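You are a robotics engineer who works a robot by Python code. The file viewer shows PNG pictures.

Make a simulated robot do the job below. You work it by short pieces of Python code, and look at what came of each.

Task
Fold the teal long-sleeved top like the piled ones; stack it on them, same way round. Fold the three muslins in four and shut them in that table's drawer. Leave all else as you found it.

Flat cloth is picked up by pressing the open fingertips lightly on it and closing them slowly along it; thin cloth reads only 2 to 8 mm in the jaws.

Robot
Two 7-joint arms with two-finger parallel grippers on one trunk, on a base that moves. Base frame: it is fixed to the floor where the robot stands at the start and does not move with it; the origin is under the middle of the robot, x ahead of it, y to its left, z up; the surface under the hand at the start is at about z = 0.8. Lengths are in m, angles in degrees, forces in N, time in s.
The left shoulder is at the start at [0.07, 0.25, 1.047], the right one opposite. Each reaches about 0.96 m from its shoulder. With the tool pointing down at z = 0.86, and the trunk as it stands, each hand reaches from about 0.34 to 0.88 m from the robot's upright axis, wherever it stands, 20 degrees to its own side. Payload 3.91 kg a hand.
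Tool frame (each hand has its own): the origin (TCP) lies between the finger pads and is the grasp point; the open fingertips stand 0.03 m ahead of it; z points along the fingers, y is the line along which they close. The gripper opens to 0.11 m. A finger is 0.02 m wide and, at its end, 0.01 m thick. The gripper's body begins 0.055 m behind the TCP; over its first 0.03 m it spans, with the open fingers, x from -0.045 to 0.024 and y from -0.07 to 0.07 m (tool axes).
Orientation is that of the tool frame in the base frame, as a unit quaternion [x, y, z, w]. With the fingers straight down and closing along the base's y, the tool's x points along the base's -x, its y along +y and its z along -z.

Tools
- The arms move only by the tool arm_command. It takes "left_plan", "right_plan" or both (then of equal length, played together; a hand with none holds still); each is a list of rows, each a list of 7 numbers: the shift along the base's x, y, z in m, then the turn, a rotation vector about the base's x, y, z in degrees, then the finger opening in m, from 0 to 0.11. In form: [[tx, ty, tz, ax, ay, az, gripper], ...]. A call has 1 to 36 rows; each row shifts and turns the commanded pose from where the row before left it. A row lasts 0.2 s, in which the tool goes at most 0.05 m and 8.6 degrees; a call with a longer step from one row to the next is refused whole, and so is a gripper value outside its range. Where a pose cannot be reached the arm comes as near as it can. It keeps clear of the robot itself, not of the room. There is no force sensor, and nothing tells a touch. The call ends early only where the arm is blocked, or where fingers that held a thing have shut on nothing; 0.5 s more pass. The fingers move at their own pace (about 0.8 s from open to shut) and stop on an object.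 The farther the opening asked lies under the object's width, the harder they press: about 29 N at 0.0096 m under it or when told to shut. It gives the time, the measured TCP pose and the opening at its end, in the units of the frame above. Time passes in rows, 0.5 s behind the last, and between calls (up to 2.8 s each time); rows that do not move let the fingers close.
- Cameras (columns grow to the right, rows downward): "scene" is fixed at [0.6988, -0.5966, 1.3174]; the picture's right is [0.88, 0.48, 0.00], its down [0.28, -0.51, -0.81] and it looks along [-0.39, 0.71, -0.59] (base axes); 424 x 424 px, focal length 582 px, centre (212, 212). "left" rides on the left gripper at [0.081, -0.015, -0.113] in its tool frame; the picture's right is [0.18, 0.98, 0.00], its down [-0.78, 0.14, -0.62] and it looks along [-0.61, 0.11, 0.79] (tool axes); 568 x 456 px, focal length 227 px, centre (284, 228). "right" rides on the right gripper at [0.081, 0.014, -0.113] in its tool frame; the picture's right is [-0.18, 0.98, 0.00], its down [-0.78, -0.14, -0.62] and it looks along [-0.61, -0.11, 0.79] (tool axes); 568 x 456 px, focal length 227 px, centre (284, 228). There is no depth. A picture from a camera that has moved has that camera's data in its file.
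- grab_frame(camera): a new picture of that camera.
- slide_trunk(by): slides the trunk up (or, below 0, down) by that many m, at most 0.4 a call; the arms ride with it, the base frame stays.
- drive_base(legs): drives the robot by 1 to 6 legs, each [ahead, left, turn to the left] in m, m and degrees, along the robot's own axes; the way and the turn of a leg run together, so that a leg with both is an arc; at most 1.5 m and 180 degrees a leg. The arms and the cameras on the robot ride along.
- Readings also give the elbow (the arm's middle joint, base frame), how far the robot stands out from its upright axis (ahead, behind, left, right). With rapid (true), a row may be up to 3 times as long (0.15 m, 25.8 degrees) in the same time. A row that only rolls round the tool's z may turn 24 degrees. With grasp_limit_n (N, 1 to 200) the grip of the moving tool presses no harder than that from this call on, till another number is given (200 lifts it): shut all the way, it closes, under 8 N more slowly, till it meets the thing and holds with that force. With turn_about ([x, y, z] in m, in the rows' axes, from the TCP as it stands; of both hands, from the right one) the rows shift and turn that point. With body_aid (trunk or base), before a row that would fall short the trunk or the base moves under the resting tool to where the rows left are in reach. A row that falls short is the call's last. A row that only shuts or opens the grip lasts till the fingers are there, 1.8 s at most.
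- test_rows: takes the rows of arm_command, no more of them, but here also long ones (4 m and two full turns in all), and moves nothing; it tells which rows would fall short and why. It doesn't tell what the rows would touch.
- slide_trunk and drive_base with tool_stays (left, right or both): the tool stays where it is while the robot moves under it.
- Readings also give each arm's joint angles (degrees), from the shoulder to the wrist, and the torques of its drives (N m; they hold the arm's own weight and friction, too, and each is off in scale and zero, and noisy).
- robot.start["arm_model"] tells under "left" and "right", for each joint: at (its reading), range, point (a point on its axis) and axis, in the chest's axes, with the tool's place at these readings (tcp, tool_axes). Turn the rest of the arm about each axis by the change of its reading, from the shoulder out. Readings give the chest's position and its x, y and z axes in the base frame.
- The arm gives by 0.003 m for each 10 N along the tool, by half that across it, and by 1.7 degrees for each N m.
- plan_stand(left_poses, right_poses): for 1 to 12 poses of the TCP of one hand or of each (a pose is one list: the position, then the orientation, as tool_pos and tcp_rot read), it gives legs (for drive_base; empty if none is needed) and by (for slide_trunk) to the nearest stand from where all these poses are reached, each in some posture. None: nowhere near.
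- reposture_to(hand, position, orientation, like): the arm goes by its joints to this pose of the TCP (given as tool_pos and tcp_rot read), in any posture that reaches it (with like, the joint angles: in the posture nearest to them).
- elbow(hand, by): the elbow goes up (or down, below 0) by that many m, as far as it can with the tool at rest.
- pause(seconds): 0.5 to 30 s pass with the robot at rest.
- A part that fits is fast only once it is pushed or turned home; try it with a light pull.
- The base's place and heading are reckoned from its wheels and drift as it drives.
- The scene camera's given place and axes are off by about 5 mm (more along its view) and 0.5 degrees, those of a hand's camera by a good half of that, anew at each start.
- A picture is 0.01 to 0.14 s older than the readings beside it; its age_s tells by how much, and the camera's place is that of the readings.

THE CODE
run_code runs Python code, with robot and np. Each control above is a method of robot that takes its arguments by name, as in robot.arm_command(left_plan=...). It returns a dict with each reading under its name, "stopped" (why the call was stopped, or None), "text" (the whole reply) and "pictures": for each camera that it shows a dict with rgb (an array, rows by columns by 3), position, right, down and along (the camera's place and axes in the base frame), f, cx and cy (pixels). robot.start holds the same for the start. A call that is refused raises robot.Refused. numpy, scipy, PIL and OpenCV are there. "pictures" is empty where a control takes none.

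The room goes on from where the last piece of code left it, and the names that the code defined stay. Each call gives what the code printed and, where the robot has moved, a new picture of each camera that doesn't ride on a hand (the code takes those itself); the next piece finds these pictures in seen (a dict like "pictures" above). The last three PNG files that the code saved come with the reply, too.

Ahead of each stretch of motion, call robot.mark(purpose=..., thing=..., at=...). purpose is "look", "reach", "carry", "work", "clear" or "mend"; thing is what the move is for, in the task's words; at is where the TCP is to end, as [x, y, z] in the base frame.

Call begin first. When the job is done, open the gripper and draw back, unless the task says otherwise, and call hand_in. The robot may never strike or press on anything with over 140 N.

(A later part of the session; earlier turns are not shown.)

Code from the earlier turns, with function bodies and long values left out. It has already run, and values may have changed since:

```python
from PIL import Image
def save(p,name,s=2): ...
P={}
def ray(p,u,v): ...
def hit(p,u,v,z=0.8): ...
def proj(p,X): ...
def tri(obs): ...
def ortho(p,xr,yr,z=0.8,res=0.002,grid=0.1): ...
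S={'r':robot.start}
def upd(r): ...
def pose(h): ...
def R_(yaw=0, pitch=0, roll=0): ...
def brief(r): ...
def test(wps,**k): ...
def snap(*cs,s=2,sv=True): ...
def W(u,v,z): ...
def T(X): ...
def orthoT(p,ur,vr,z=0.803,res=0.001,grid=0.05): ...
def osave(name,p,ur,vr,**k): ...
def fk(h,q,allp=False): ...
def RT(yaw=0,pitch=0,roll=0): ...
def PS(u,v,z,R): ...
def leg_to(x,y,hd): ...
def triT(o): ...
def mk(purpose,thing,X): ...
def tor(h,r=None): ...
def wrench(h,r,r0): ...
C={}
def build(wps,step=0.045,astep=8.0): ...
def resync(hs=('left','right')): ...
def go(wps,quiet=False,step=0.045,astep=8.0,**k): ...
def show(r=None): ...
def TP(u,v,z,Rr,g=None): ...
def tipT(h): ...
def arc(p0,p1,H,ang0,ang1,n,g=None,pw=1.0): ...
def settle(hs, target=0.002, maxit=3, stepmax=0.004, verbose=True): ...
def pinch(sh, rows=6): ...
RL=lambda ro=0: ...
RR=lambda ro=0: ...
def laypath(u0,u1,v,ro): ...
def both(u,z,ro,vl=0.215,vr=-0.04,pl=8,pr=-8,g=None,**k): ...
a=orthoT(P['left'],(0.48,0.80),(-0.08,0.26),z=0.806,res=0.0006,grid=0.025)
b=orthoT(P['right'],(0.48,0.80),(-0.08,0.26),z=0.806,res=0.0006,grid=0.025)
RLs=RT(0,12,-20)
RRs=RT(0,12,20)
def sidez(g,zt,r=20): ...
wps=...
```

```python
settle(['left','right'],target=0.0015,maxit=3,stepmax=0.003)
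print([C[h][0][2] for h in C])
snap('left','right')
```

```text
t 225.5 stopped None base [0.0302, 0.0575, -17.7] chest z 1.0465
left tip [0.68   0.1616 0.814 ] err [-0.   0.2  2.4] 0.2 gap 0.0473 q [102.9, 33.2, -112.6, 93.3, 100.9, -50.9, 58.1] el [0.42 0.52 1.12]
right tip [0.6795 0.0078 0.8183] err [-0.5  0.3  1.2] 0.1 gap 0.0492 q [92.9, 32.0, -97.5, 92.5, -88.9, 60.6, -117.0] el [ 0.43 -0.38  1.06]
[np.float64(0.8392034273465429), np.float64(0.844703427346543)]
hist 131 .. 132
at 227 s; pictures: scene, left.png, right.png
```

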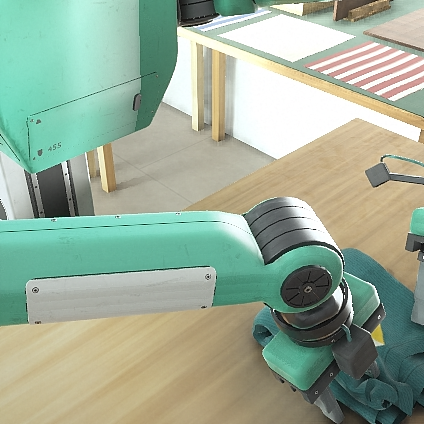

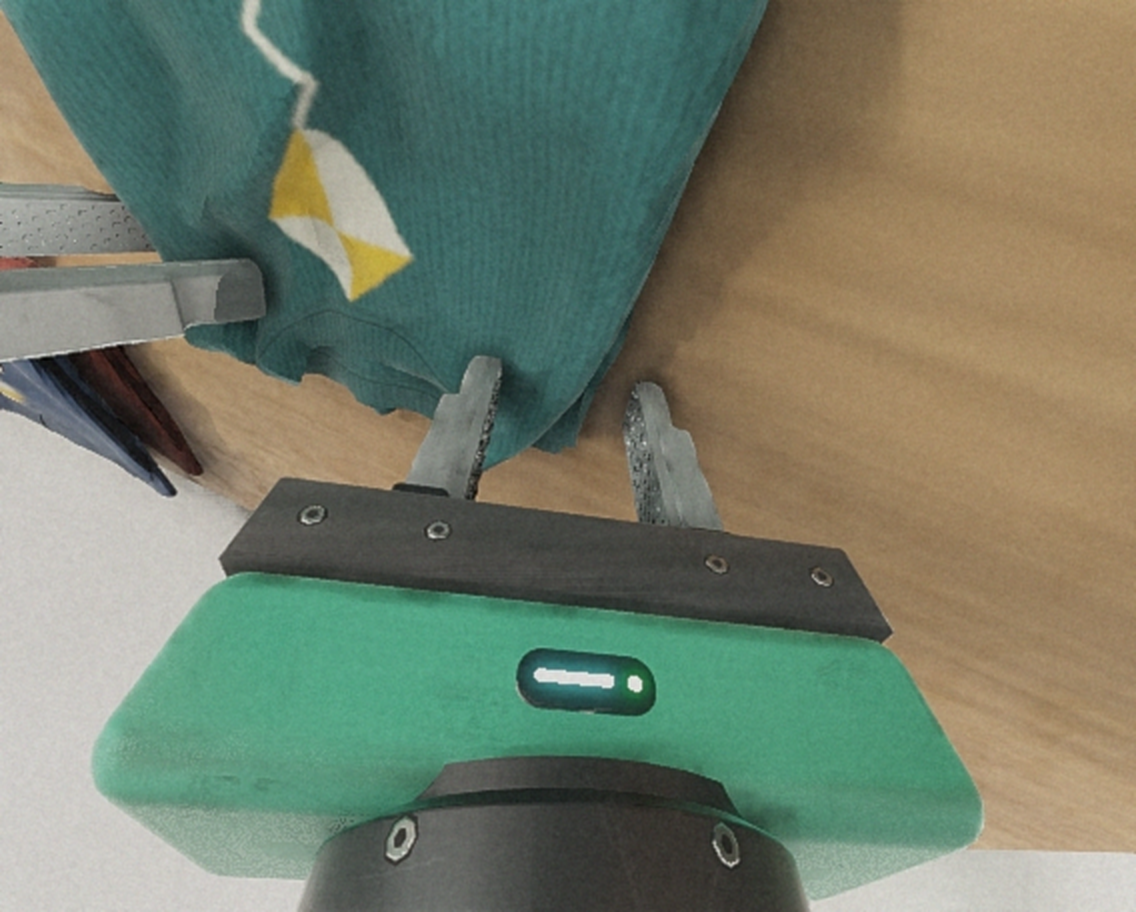

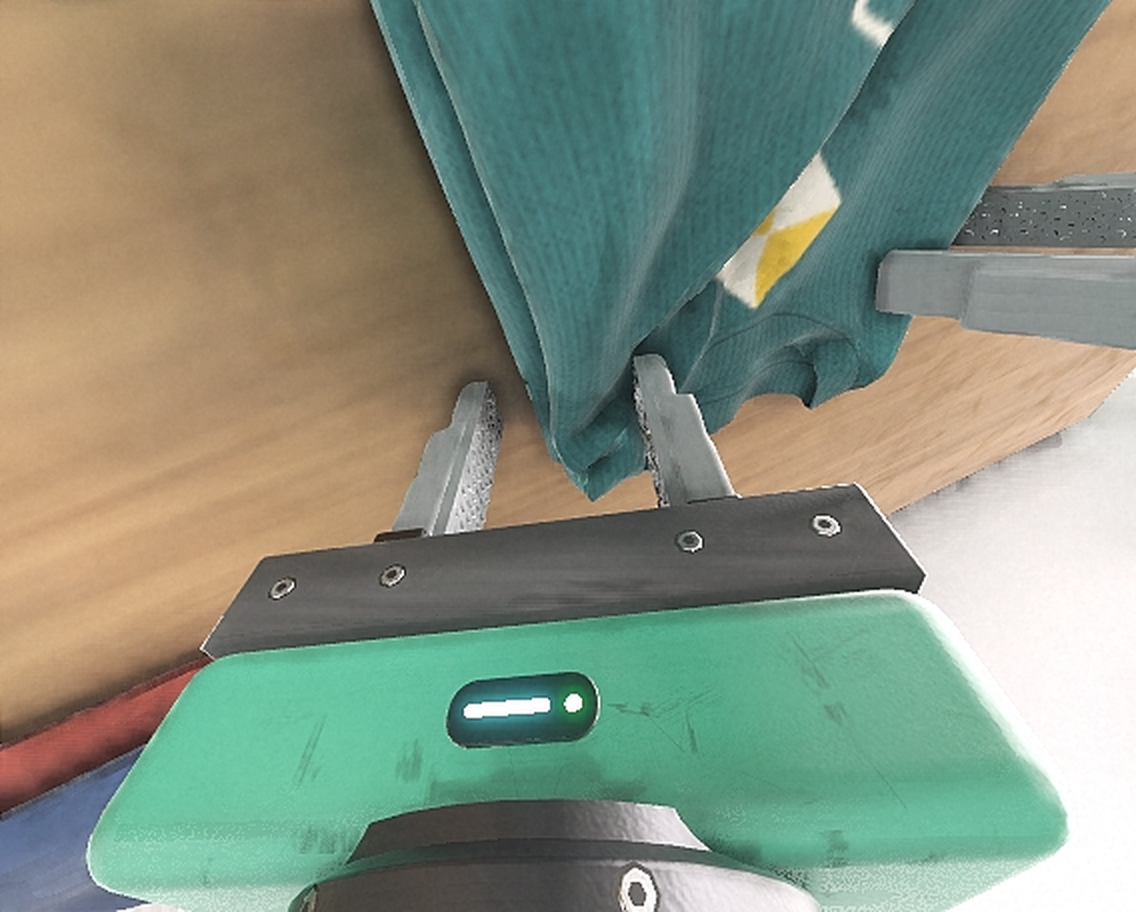

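```python
pinch({'left':(0,-0.020,-0.007),'right':(0,0.020,-0.008)},rows=7)
snap('scene','left','right')
```

```text
t 228.7 stopped None base [0.0302, 0.0574, -17.7] chest z 1.0463
left tip [0.6798 0.142  0.808 ] err [-0.2  0.6  3.4] 0.2 gap 0.0084 q [101.9, 30.9, -112.2, 92.3, 100.1, -50.4, 59.8] el [0.42 0.51 1.11]
right tip [0.6803 0.0261 0.8162] err [ 0.2 -1.4  7. ] 0.4 gap 0.0106 q [92.5, 29.7, -97.5, 91.5, -90.0, 60.1, -115.4] el [ 0.44 -0.36  1.06]
hist 133 .. 135
at 230 s; pictures: scene, scene.png, left.png, right.png
```

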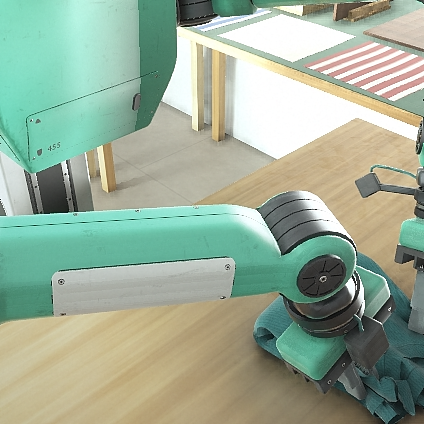

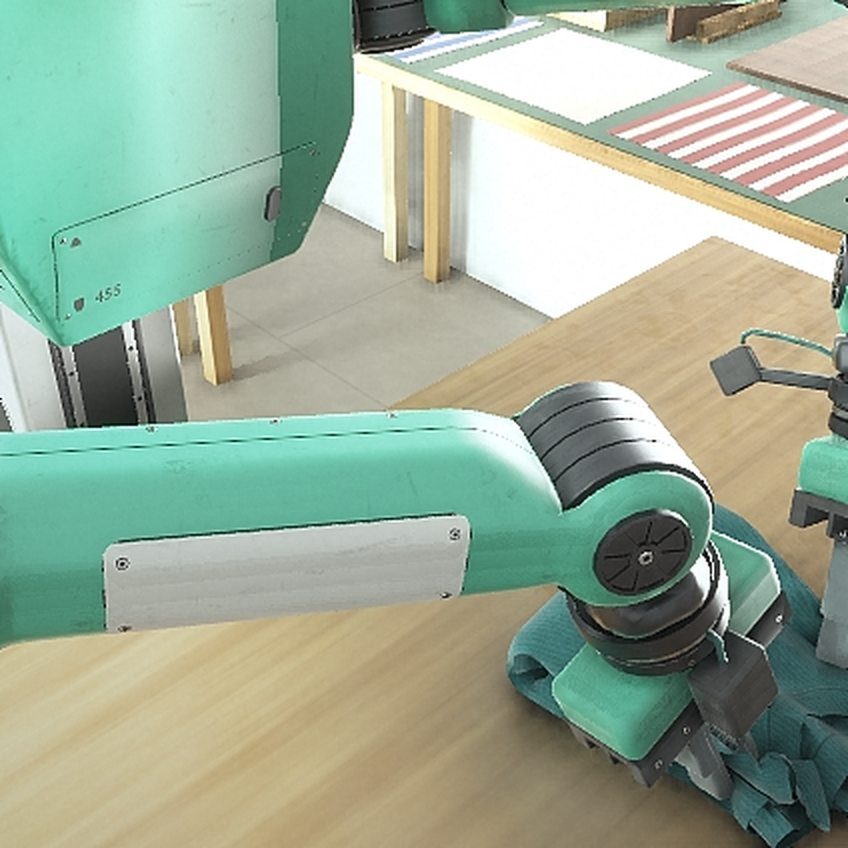

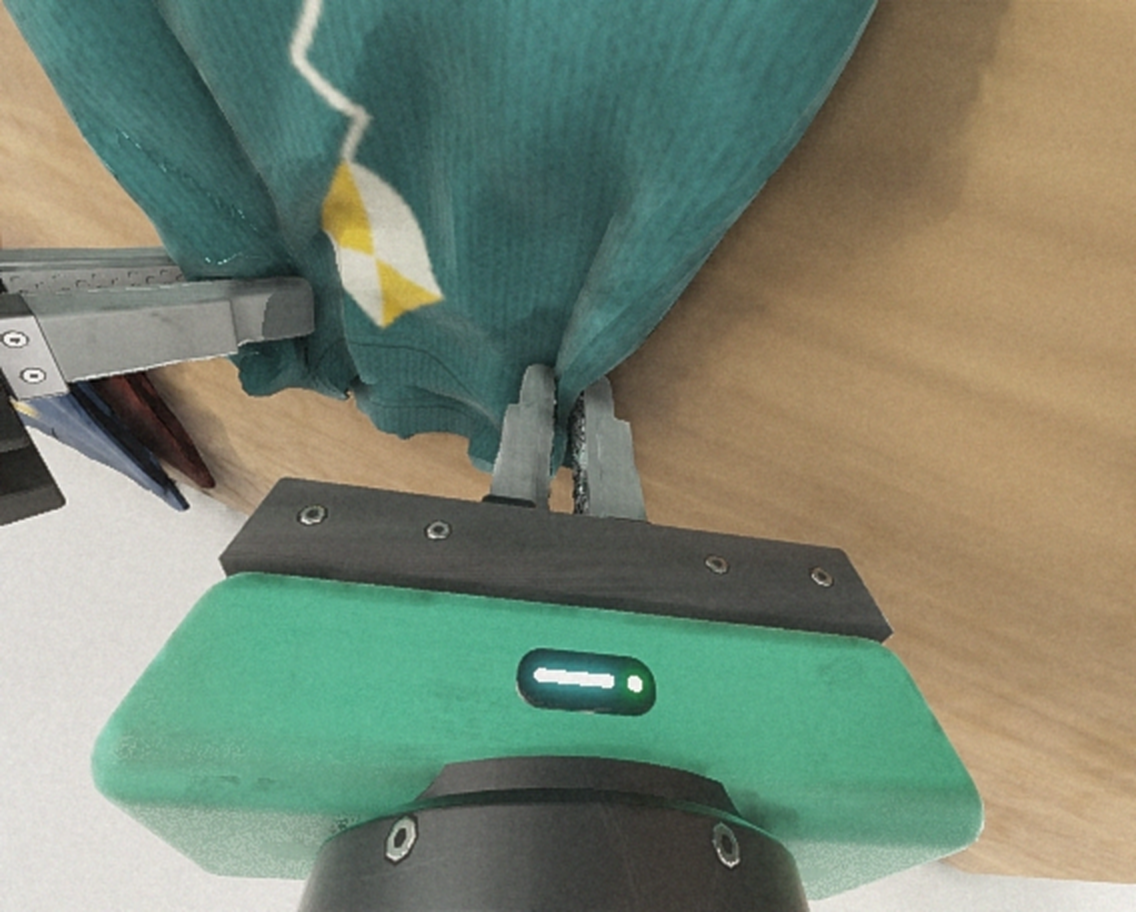

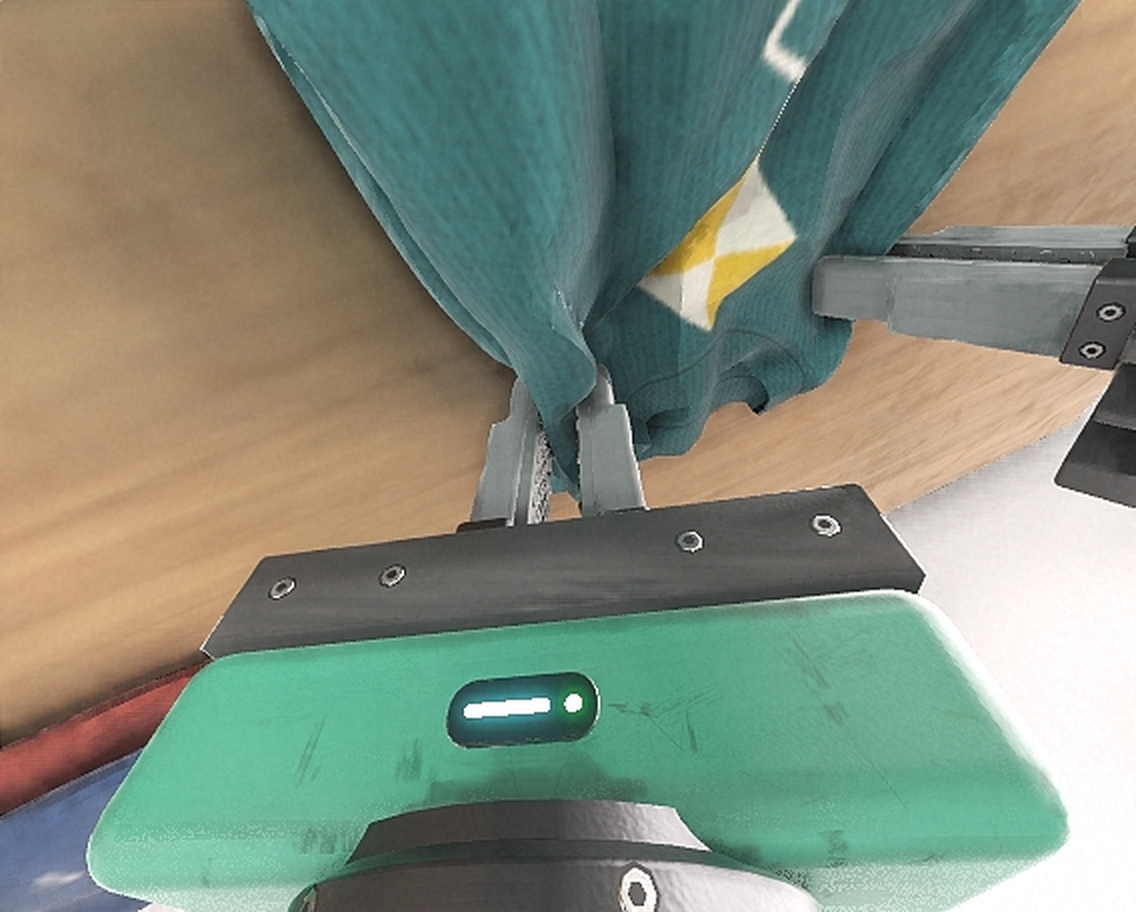

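```python
mk('carry','teal top',TP(0.91,-0.185,0.85,RLs)[0])
go([{'left':TP(0.672,0.146,0.865,RLs),'right':TP(0.672,0.022,0.87,RRs),'n':4}])
snap('scene','left','right')
```

```text
t 232.5 stopped None base [0.0302, 0.0575, -17.7] chest z 1.0454
left tip [0.6709 0.1468 0.8642] err [-1.   0.9 -0.8] 0.3 gap 0.0053 q [106.8, 32.7, -110.1, 94.8, 103.6, -55.0, 60.0] el [0.41 0.52 1.14]
right tip [0.6721 0.0219 0.8698] err [ 0.1 -0.1 -0.2] 0.2 gap 0.0103 q [97.5, 30.9, -96.0, 93.6, -85.9, 64.2, -114.9] el [ 0.43 -0.37  1.09]
hist 136 .. 138
at 234 s; pictures: scene, scene.png, left.png, right.png
```

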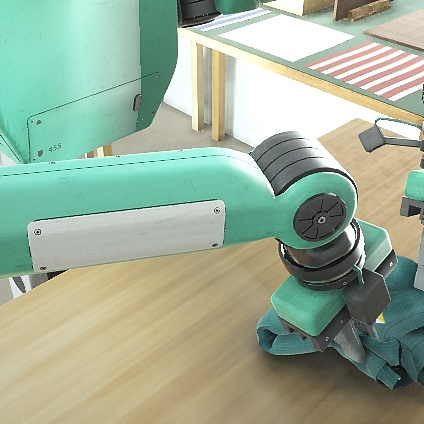

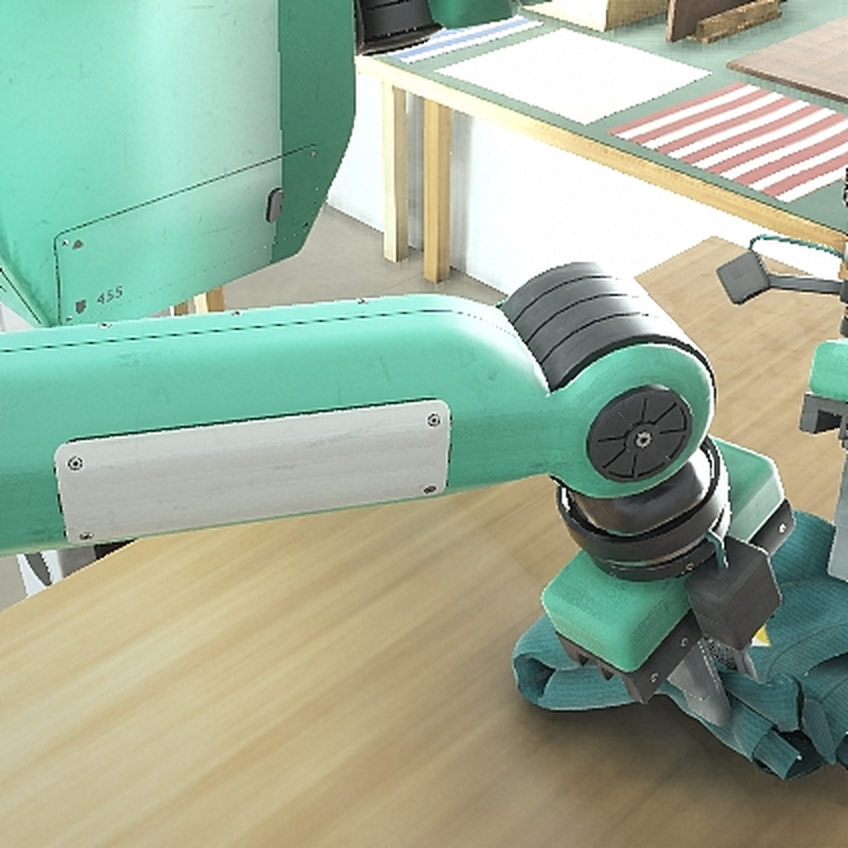

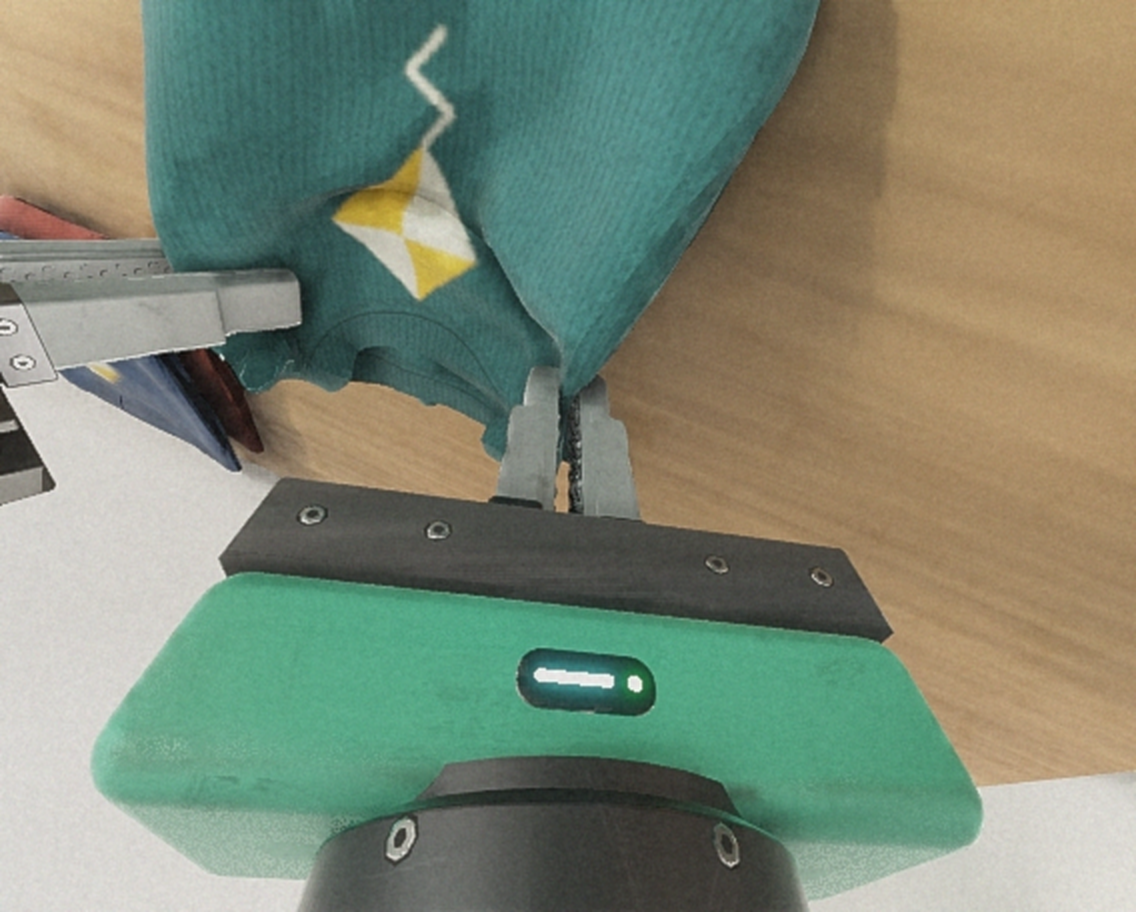

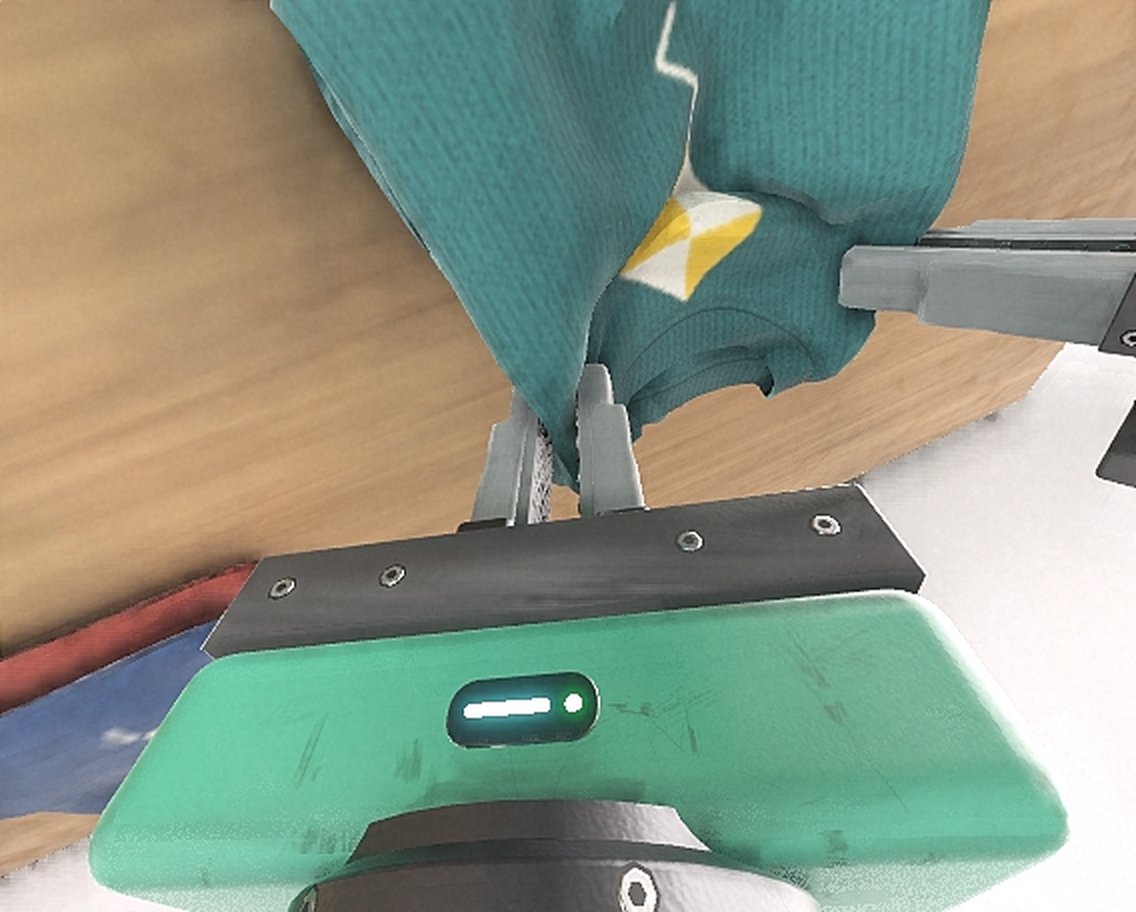

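```python
for c in ['left','right','scene']:
    print(c,[np.round(proj(P[c],W(u,v,0.808))[0]*2) for u,v in [(0.72,0.165),(0.68,0.16),(0.64,0.17),(0.60,0.175),(0.55,0.175)]])
im=Image.fromarray(P['scene']['rgb'][230:424,230:424]).resize((970,970),Image.BICUBIC); im.save('z.png')
im=Image.fromarray(P['left']['rgb'][100:260,180:400]).resize((1100,800),Image.BICUBIC); im.save('z2.png')
```

```text
left [array([623., 412.]), array([636., 345.]), array([691., 269.]), array([754., 155.]), array([859., -91.])]
right [array([773., 296.]), array([778., 227.]), array([814., 126.]), array([852.,  -7.]), array([ 904., -253.])]
scene [array([930., 687.]), array([862., 653.]), array([811., 609.]), array([760., 572.]), array([695., 534.])]
at 234 s; pictures: z.png, z2.png
```

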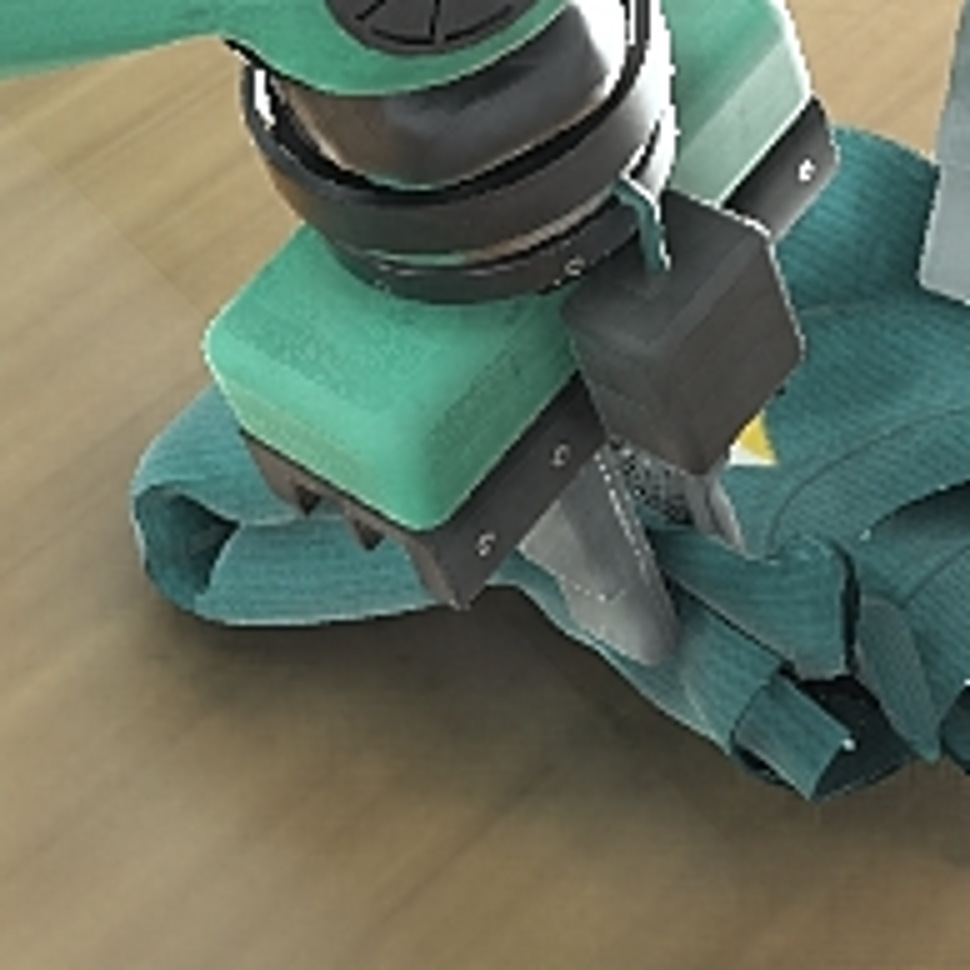

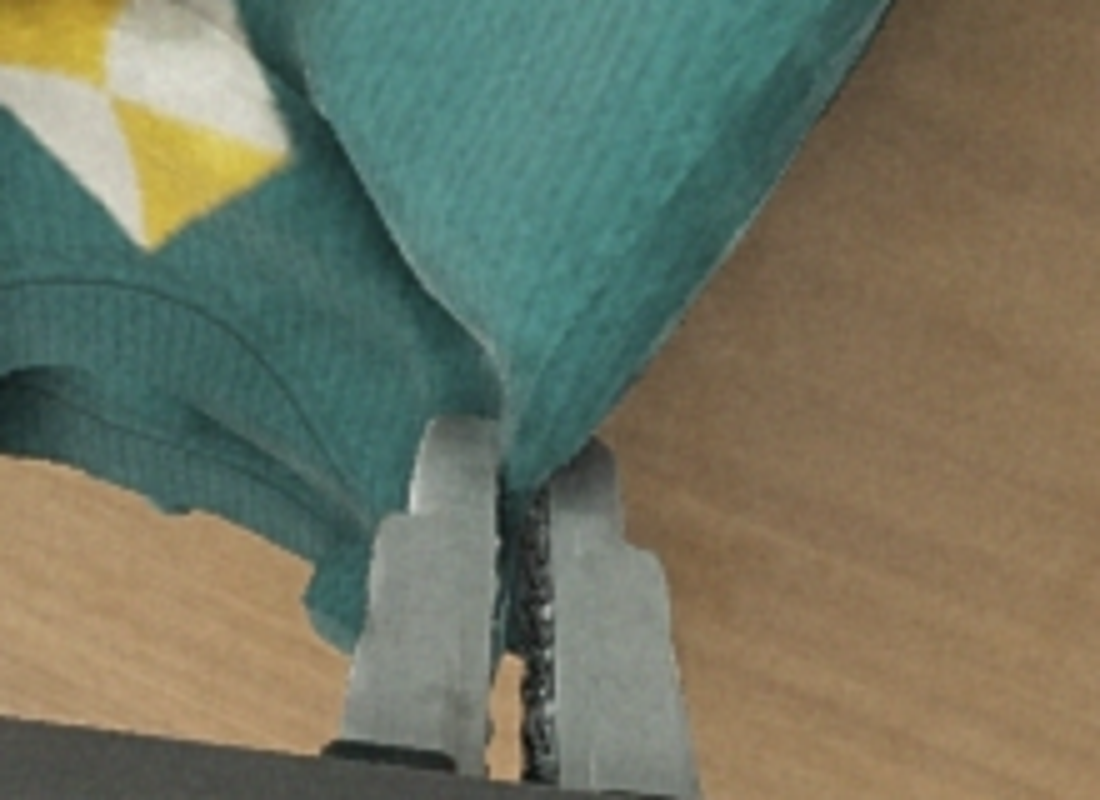

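```python
wps=[{'left':TP(0.645,0.147,0.94,RLs),'right':TP(0.645,0.021,0.943,RRs),'n':3},{'left':TP(0.63,0.147,1.04,RLs),'right':TP(0.63,0.021,1.043,RRs),'n':4}]
test(wps)
go(wps)
snap('left','right','scene')
```

```text
7 rows: every row is in reach
t 239.1 stopped None base [0.0302, 0.0575, -17.7] chest z 1.0453
left tip [0.6288 0.148  1.0396] err [-1.1  1.1 -0.4] 0.3 gap 0.0053 q [120.3, 34.6, -101.9, 95.8, 114.9, -70.1, 61.2] el [0.37 0.53 1.21]
right tip [0.6295 0.0216 1.0433] err [-0.4  0.5  0.3] 0.2 gap 0.0103 q [110.4, 31.3, -87.6, 94.3, -74.5, 78.3, -112.4] el [ 0.41 -0.37  1.17]
hist 139 .. 141
at 241 s; pictures: scene, left.png, right.png, scene.png
```

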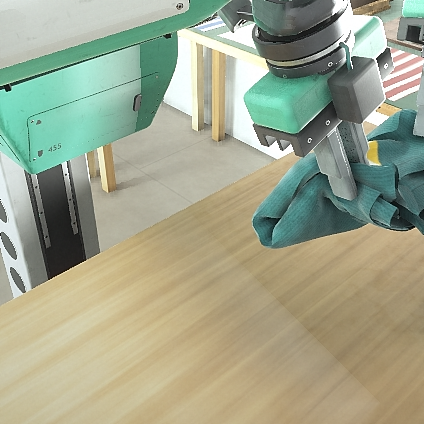

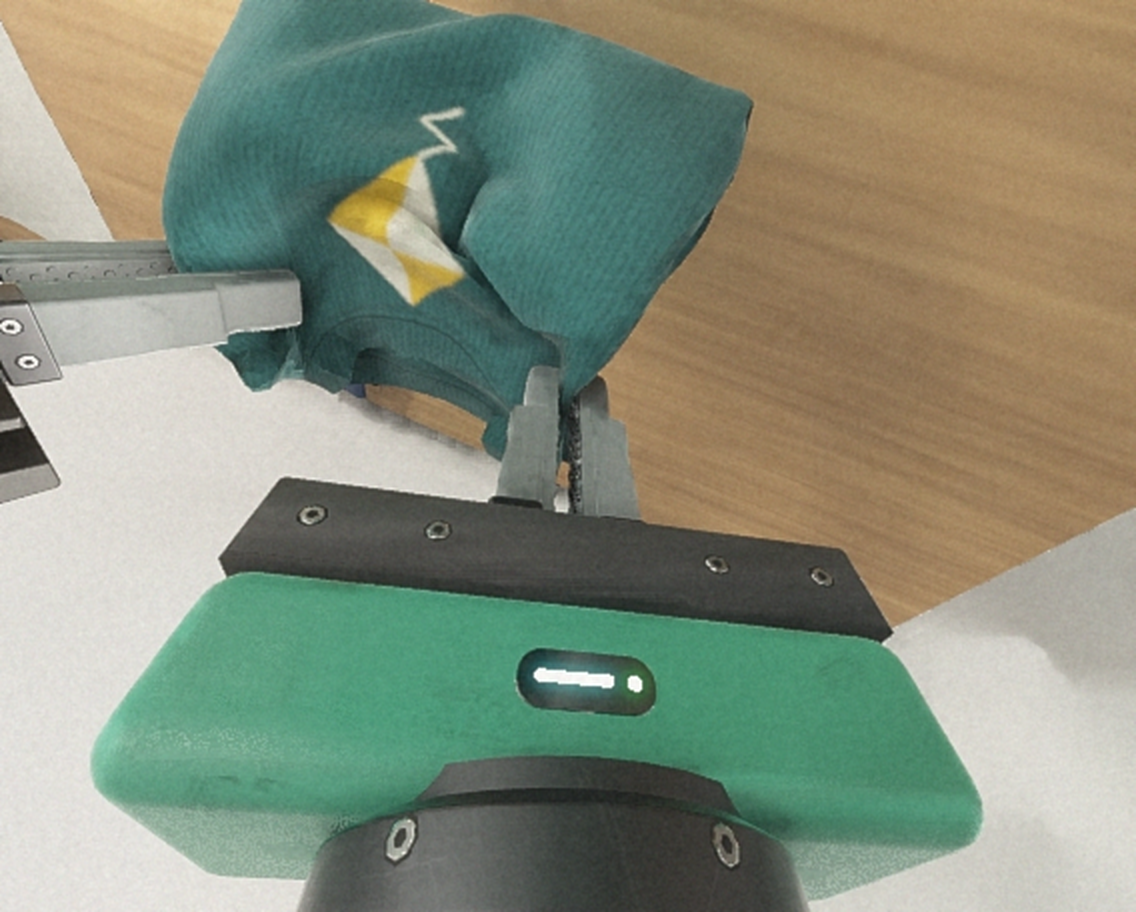

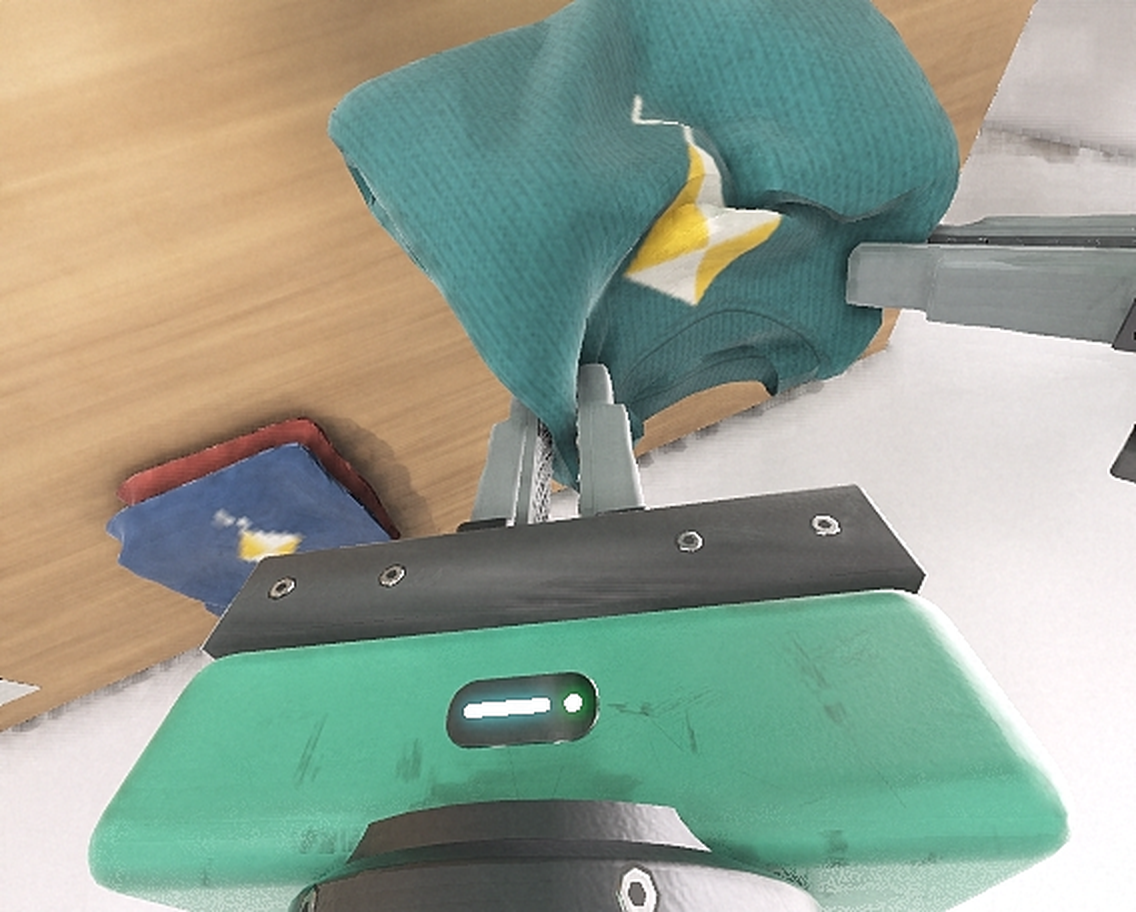

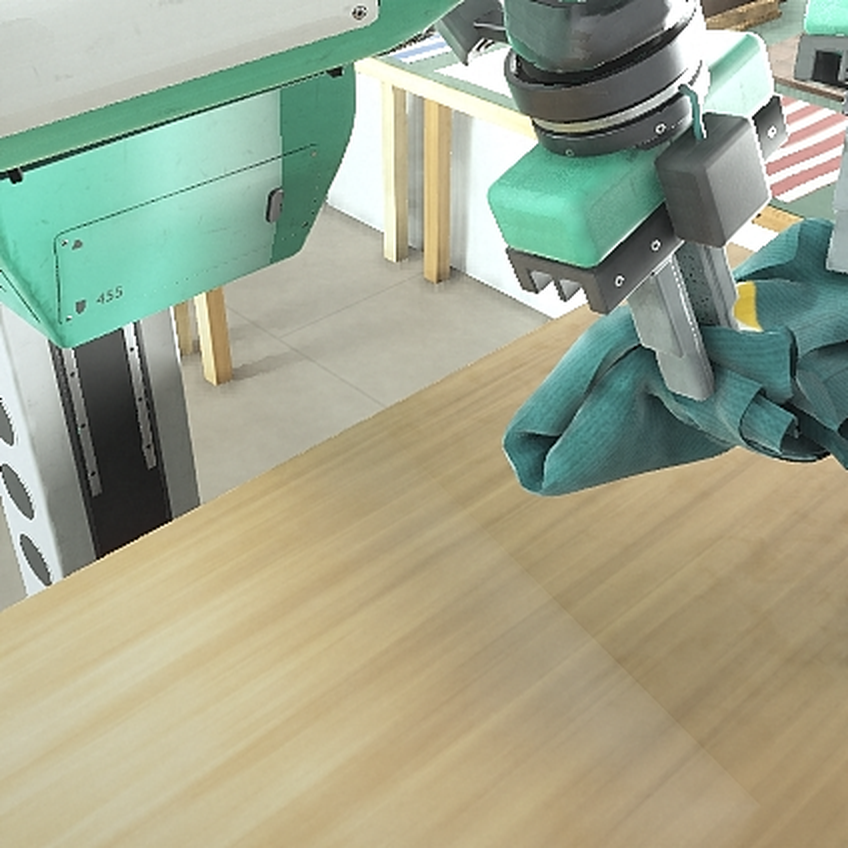

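```python
print(triT([(P['scene'],515/2,455/2),(P['right'],333/2,125/2)]))
print(S['r']['text'])
X=W(0.07,-0.263,0)
leg=leg_to(X[0],X[1],-18); print(leg)
```

```text
(array([ 0.5521, -0.015 ,  0.9748]), [array([-2.6,  0.1]), array([4.3, 2.5])])
time_s: 239.1
left_tool_pos: [0.6411, -0.042, 1.0672]
left_tcp_rot: [0.135, 0.97, -0.188, 0.072]
left_finger_gap: 0.0053
left_joint angles: [120.3, 34.6, -101.9, 95.8, 114.9, -70.1, 61.2]
left_joint torques: [22.1, -2.36, 9.49, -3.5, 0.07, 0.51, 0.13]
left_elbow: [0.5181, 0.3879, 1.2143]
right_tool_pos: [0.5964, -0.1817, 1.0709]
right_tcp_rot: [0.17, 0.965, 0.155, 0.128]
right_finger_gap: 0.0103
right_joint angles: [110.4, 31.3, -87.6, 94.3, -74.5, 78.3, -112.4]
right_joint torques: [22.09, -0.46, 12.12, -1.88, -0.29, -0.47, -0.05]
right_elbow: [0.2769, -0.482, 1.1689]
left joints allow a turn about the tool's z of: [230.0, -140.0]
right joints allow a turn about the tool's z of: [320.0, -60.0]
trunk travel left (down, up): [-0.481, 0.459]
robot x, y, heading: [0.0302, 0.0575, -17.7]
stands out: [0.65, 0.29, 0.54, 0.51]
chest position: [0.034, 0.0579, 1.0453]
chest axes: [[0.9529, -0.3034, -0.0042], [0.3034, 0.9529, -0.0002], [0.0041, -0.0011, 1.0]]
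[0.05819030419807322, -0.32717189936104657, -0.3000000000000007]
at 241 s; pictures: none, as the robot has not moved
```

```python
r=upd(robot.drive_base(legs=[leg])); print(r['stopped']); resync(); show()
snap('left','right')
a=orthoT(P['left'],(0.60,1.02),(-0.46,-0.04),z=0.838,res=0.0008,grid=0.05)
b=orthoT(P['right'],(0.60,1.02),(-0.46,-0.04),z=0.838,res=0.0008,grid=0.05)
Image.fromarray(np.hstack([a,b])).save('o.png')
```

```text
None
t 246.8 stopped None base [-0.0195, -0.2763, -18.0] chest z 1.0455
left tip [ 0.6867 -0.1837  1.039 ] err [0. 0. 0.] 0.0 gap 0.0053 q [120.3, 34.8, -102.0, 96.2, 114.6, -69.7, 61.3] el [0.43 0.2  1.21]
right tip [ 0.6879 -0.3097  1.0428] err [0. 0. 0.] 0.0 gap 0.0103 q [110.4, 31.3, -87.7, 94.5, -74.7, 78.3, -111.9] el [ 0.47 -0.7   1.17]
hist 142 .. 143
at 248 s; pictures: scene, left.png, right.png, o.png
```

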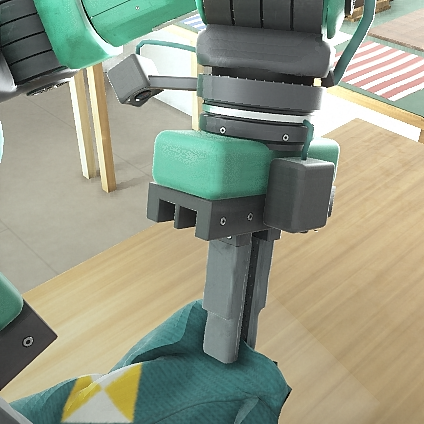

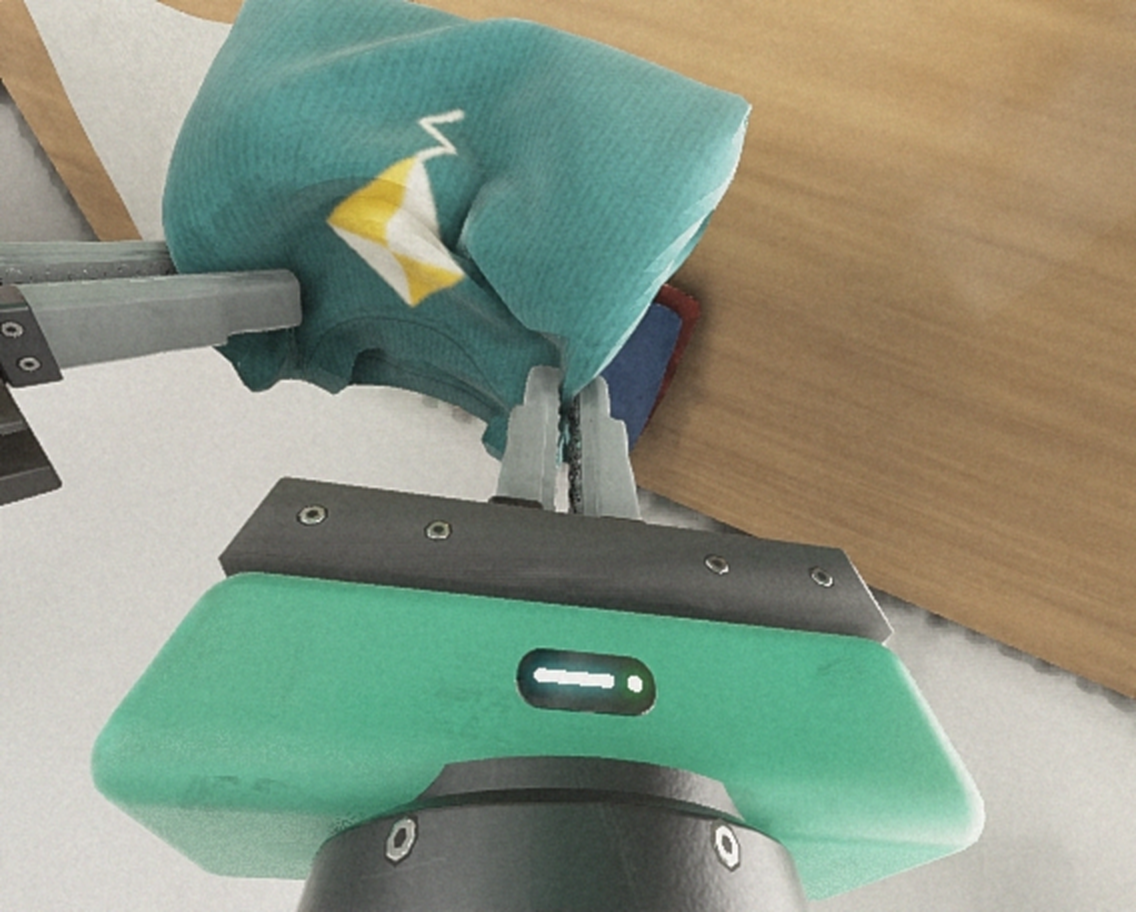

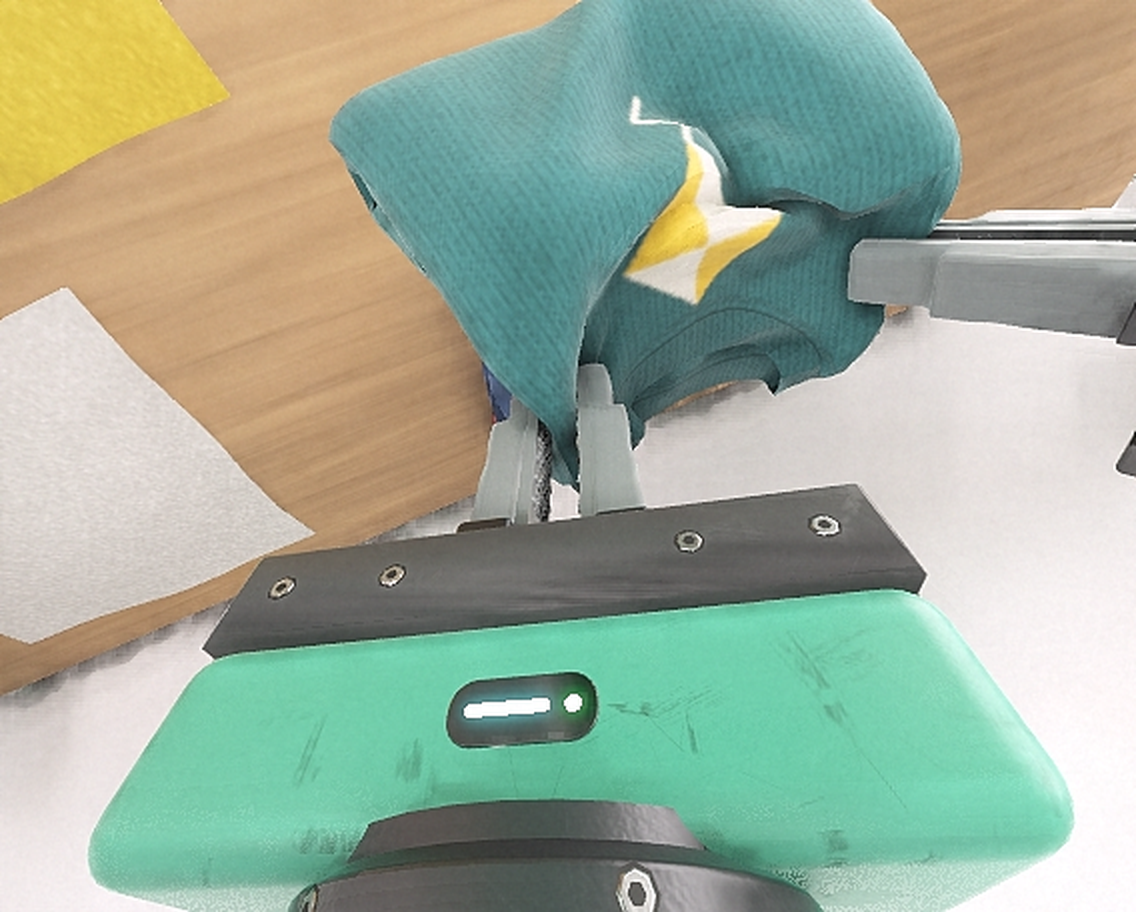

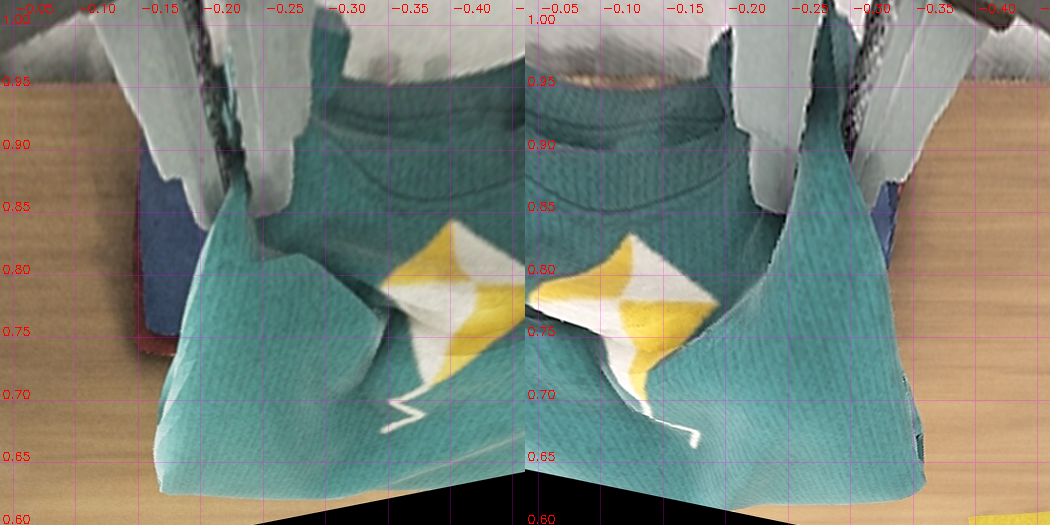

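```python
def two(u,z,p=12,sep=0.128,vc=-0.245,g=None,ro=20,**k):
    d={'left':TP(u,vc+sep/2,z,RT(0,p,-ro),g),'right':TP(u,vc-sep/2,z+0.004,RT(0,p,ro),g)}; d.update(k); return d
wps=[two(0.78,1.0,n=3),two(0.855,0.955,n=3),two(0.885,0.91,p=13,n=2)]
test(wps+[two(0.908,0.848,p=14,n=3)])
go(wps)
snap('left','right')
a=orthoT(P['left'],(0.66,1.02),(-0.43,-0.07),z=0.845,res=0.0007,grid=0.05)
b=orthoT(P['right'],(0.66,1.02),(-0.43,-0.07),z=0.845,res=0.0007,grid=0.05)
Image.fromarray(np.hstack([a,b])).save('o.png')
```

```text
11 rows: every row is in reach
t 253.9 stopped None base [-0.0195, -0.2763, -18.0] chest z 1.0446
left tip [ 0.8861 -0.1806  0.9094] err [ 1.1  0.4 -0.6] 0.2 gap 0.0053 q [101.5, 17.6, -103.0, 54.4, 113.1, -66.7, 35.8] el [0.52 0.09 1.12]
right tip [ 0.8858 -0.3089  0.914 ] err [0.7 0.1 0. ] 0.2 gap 0.0103 q [96.0, 14.9, -89.7, 53.0, -79.3, 72.0, -140.3] el [ 0.53 -0.6   1.09]
hist 144 .. 145
at 254 s; pictures: scene, left.png, right.png, o.png
```

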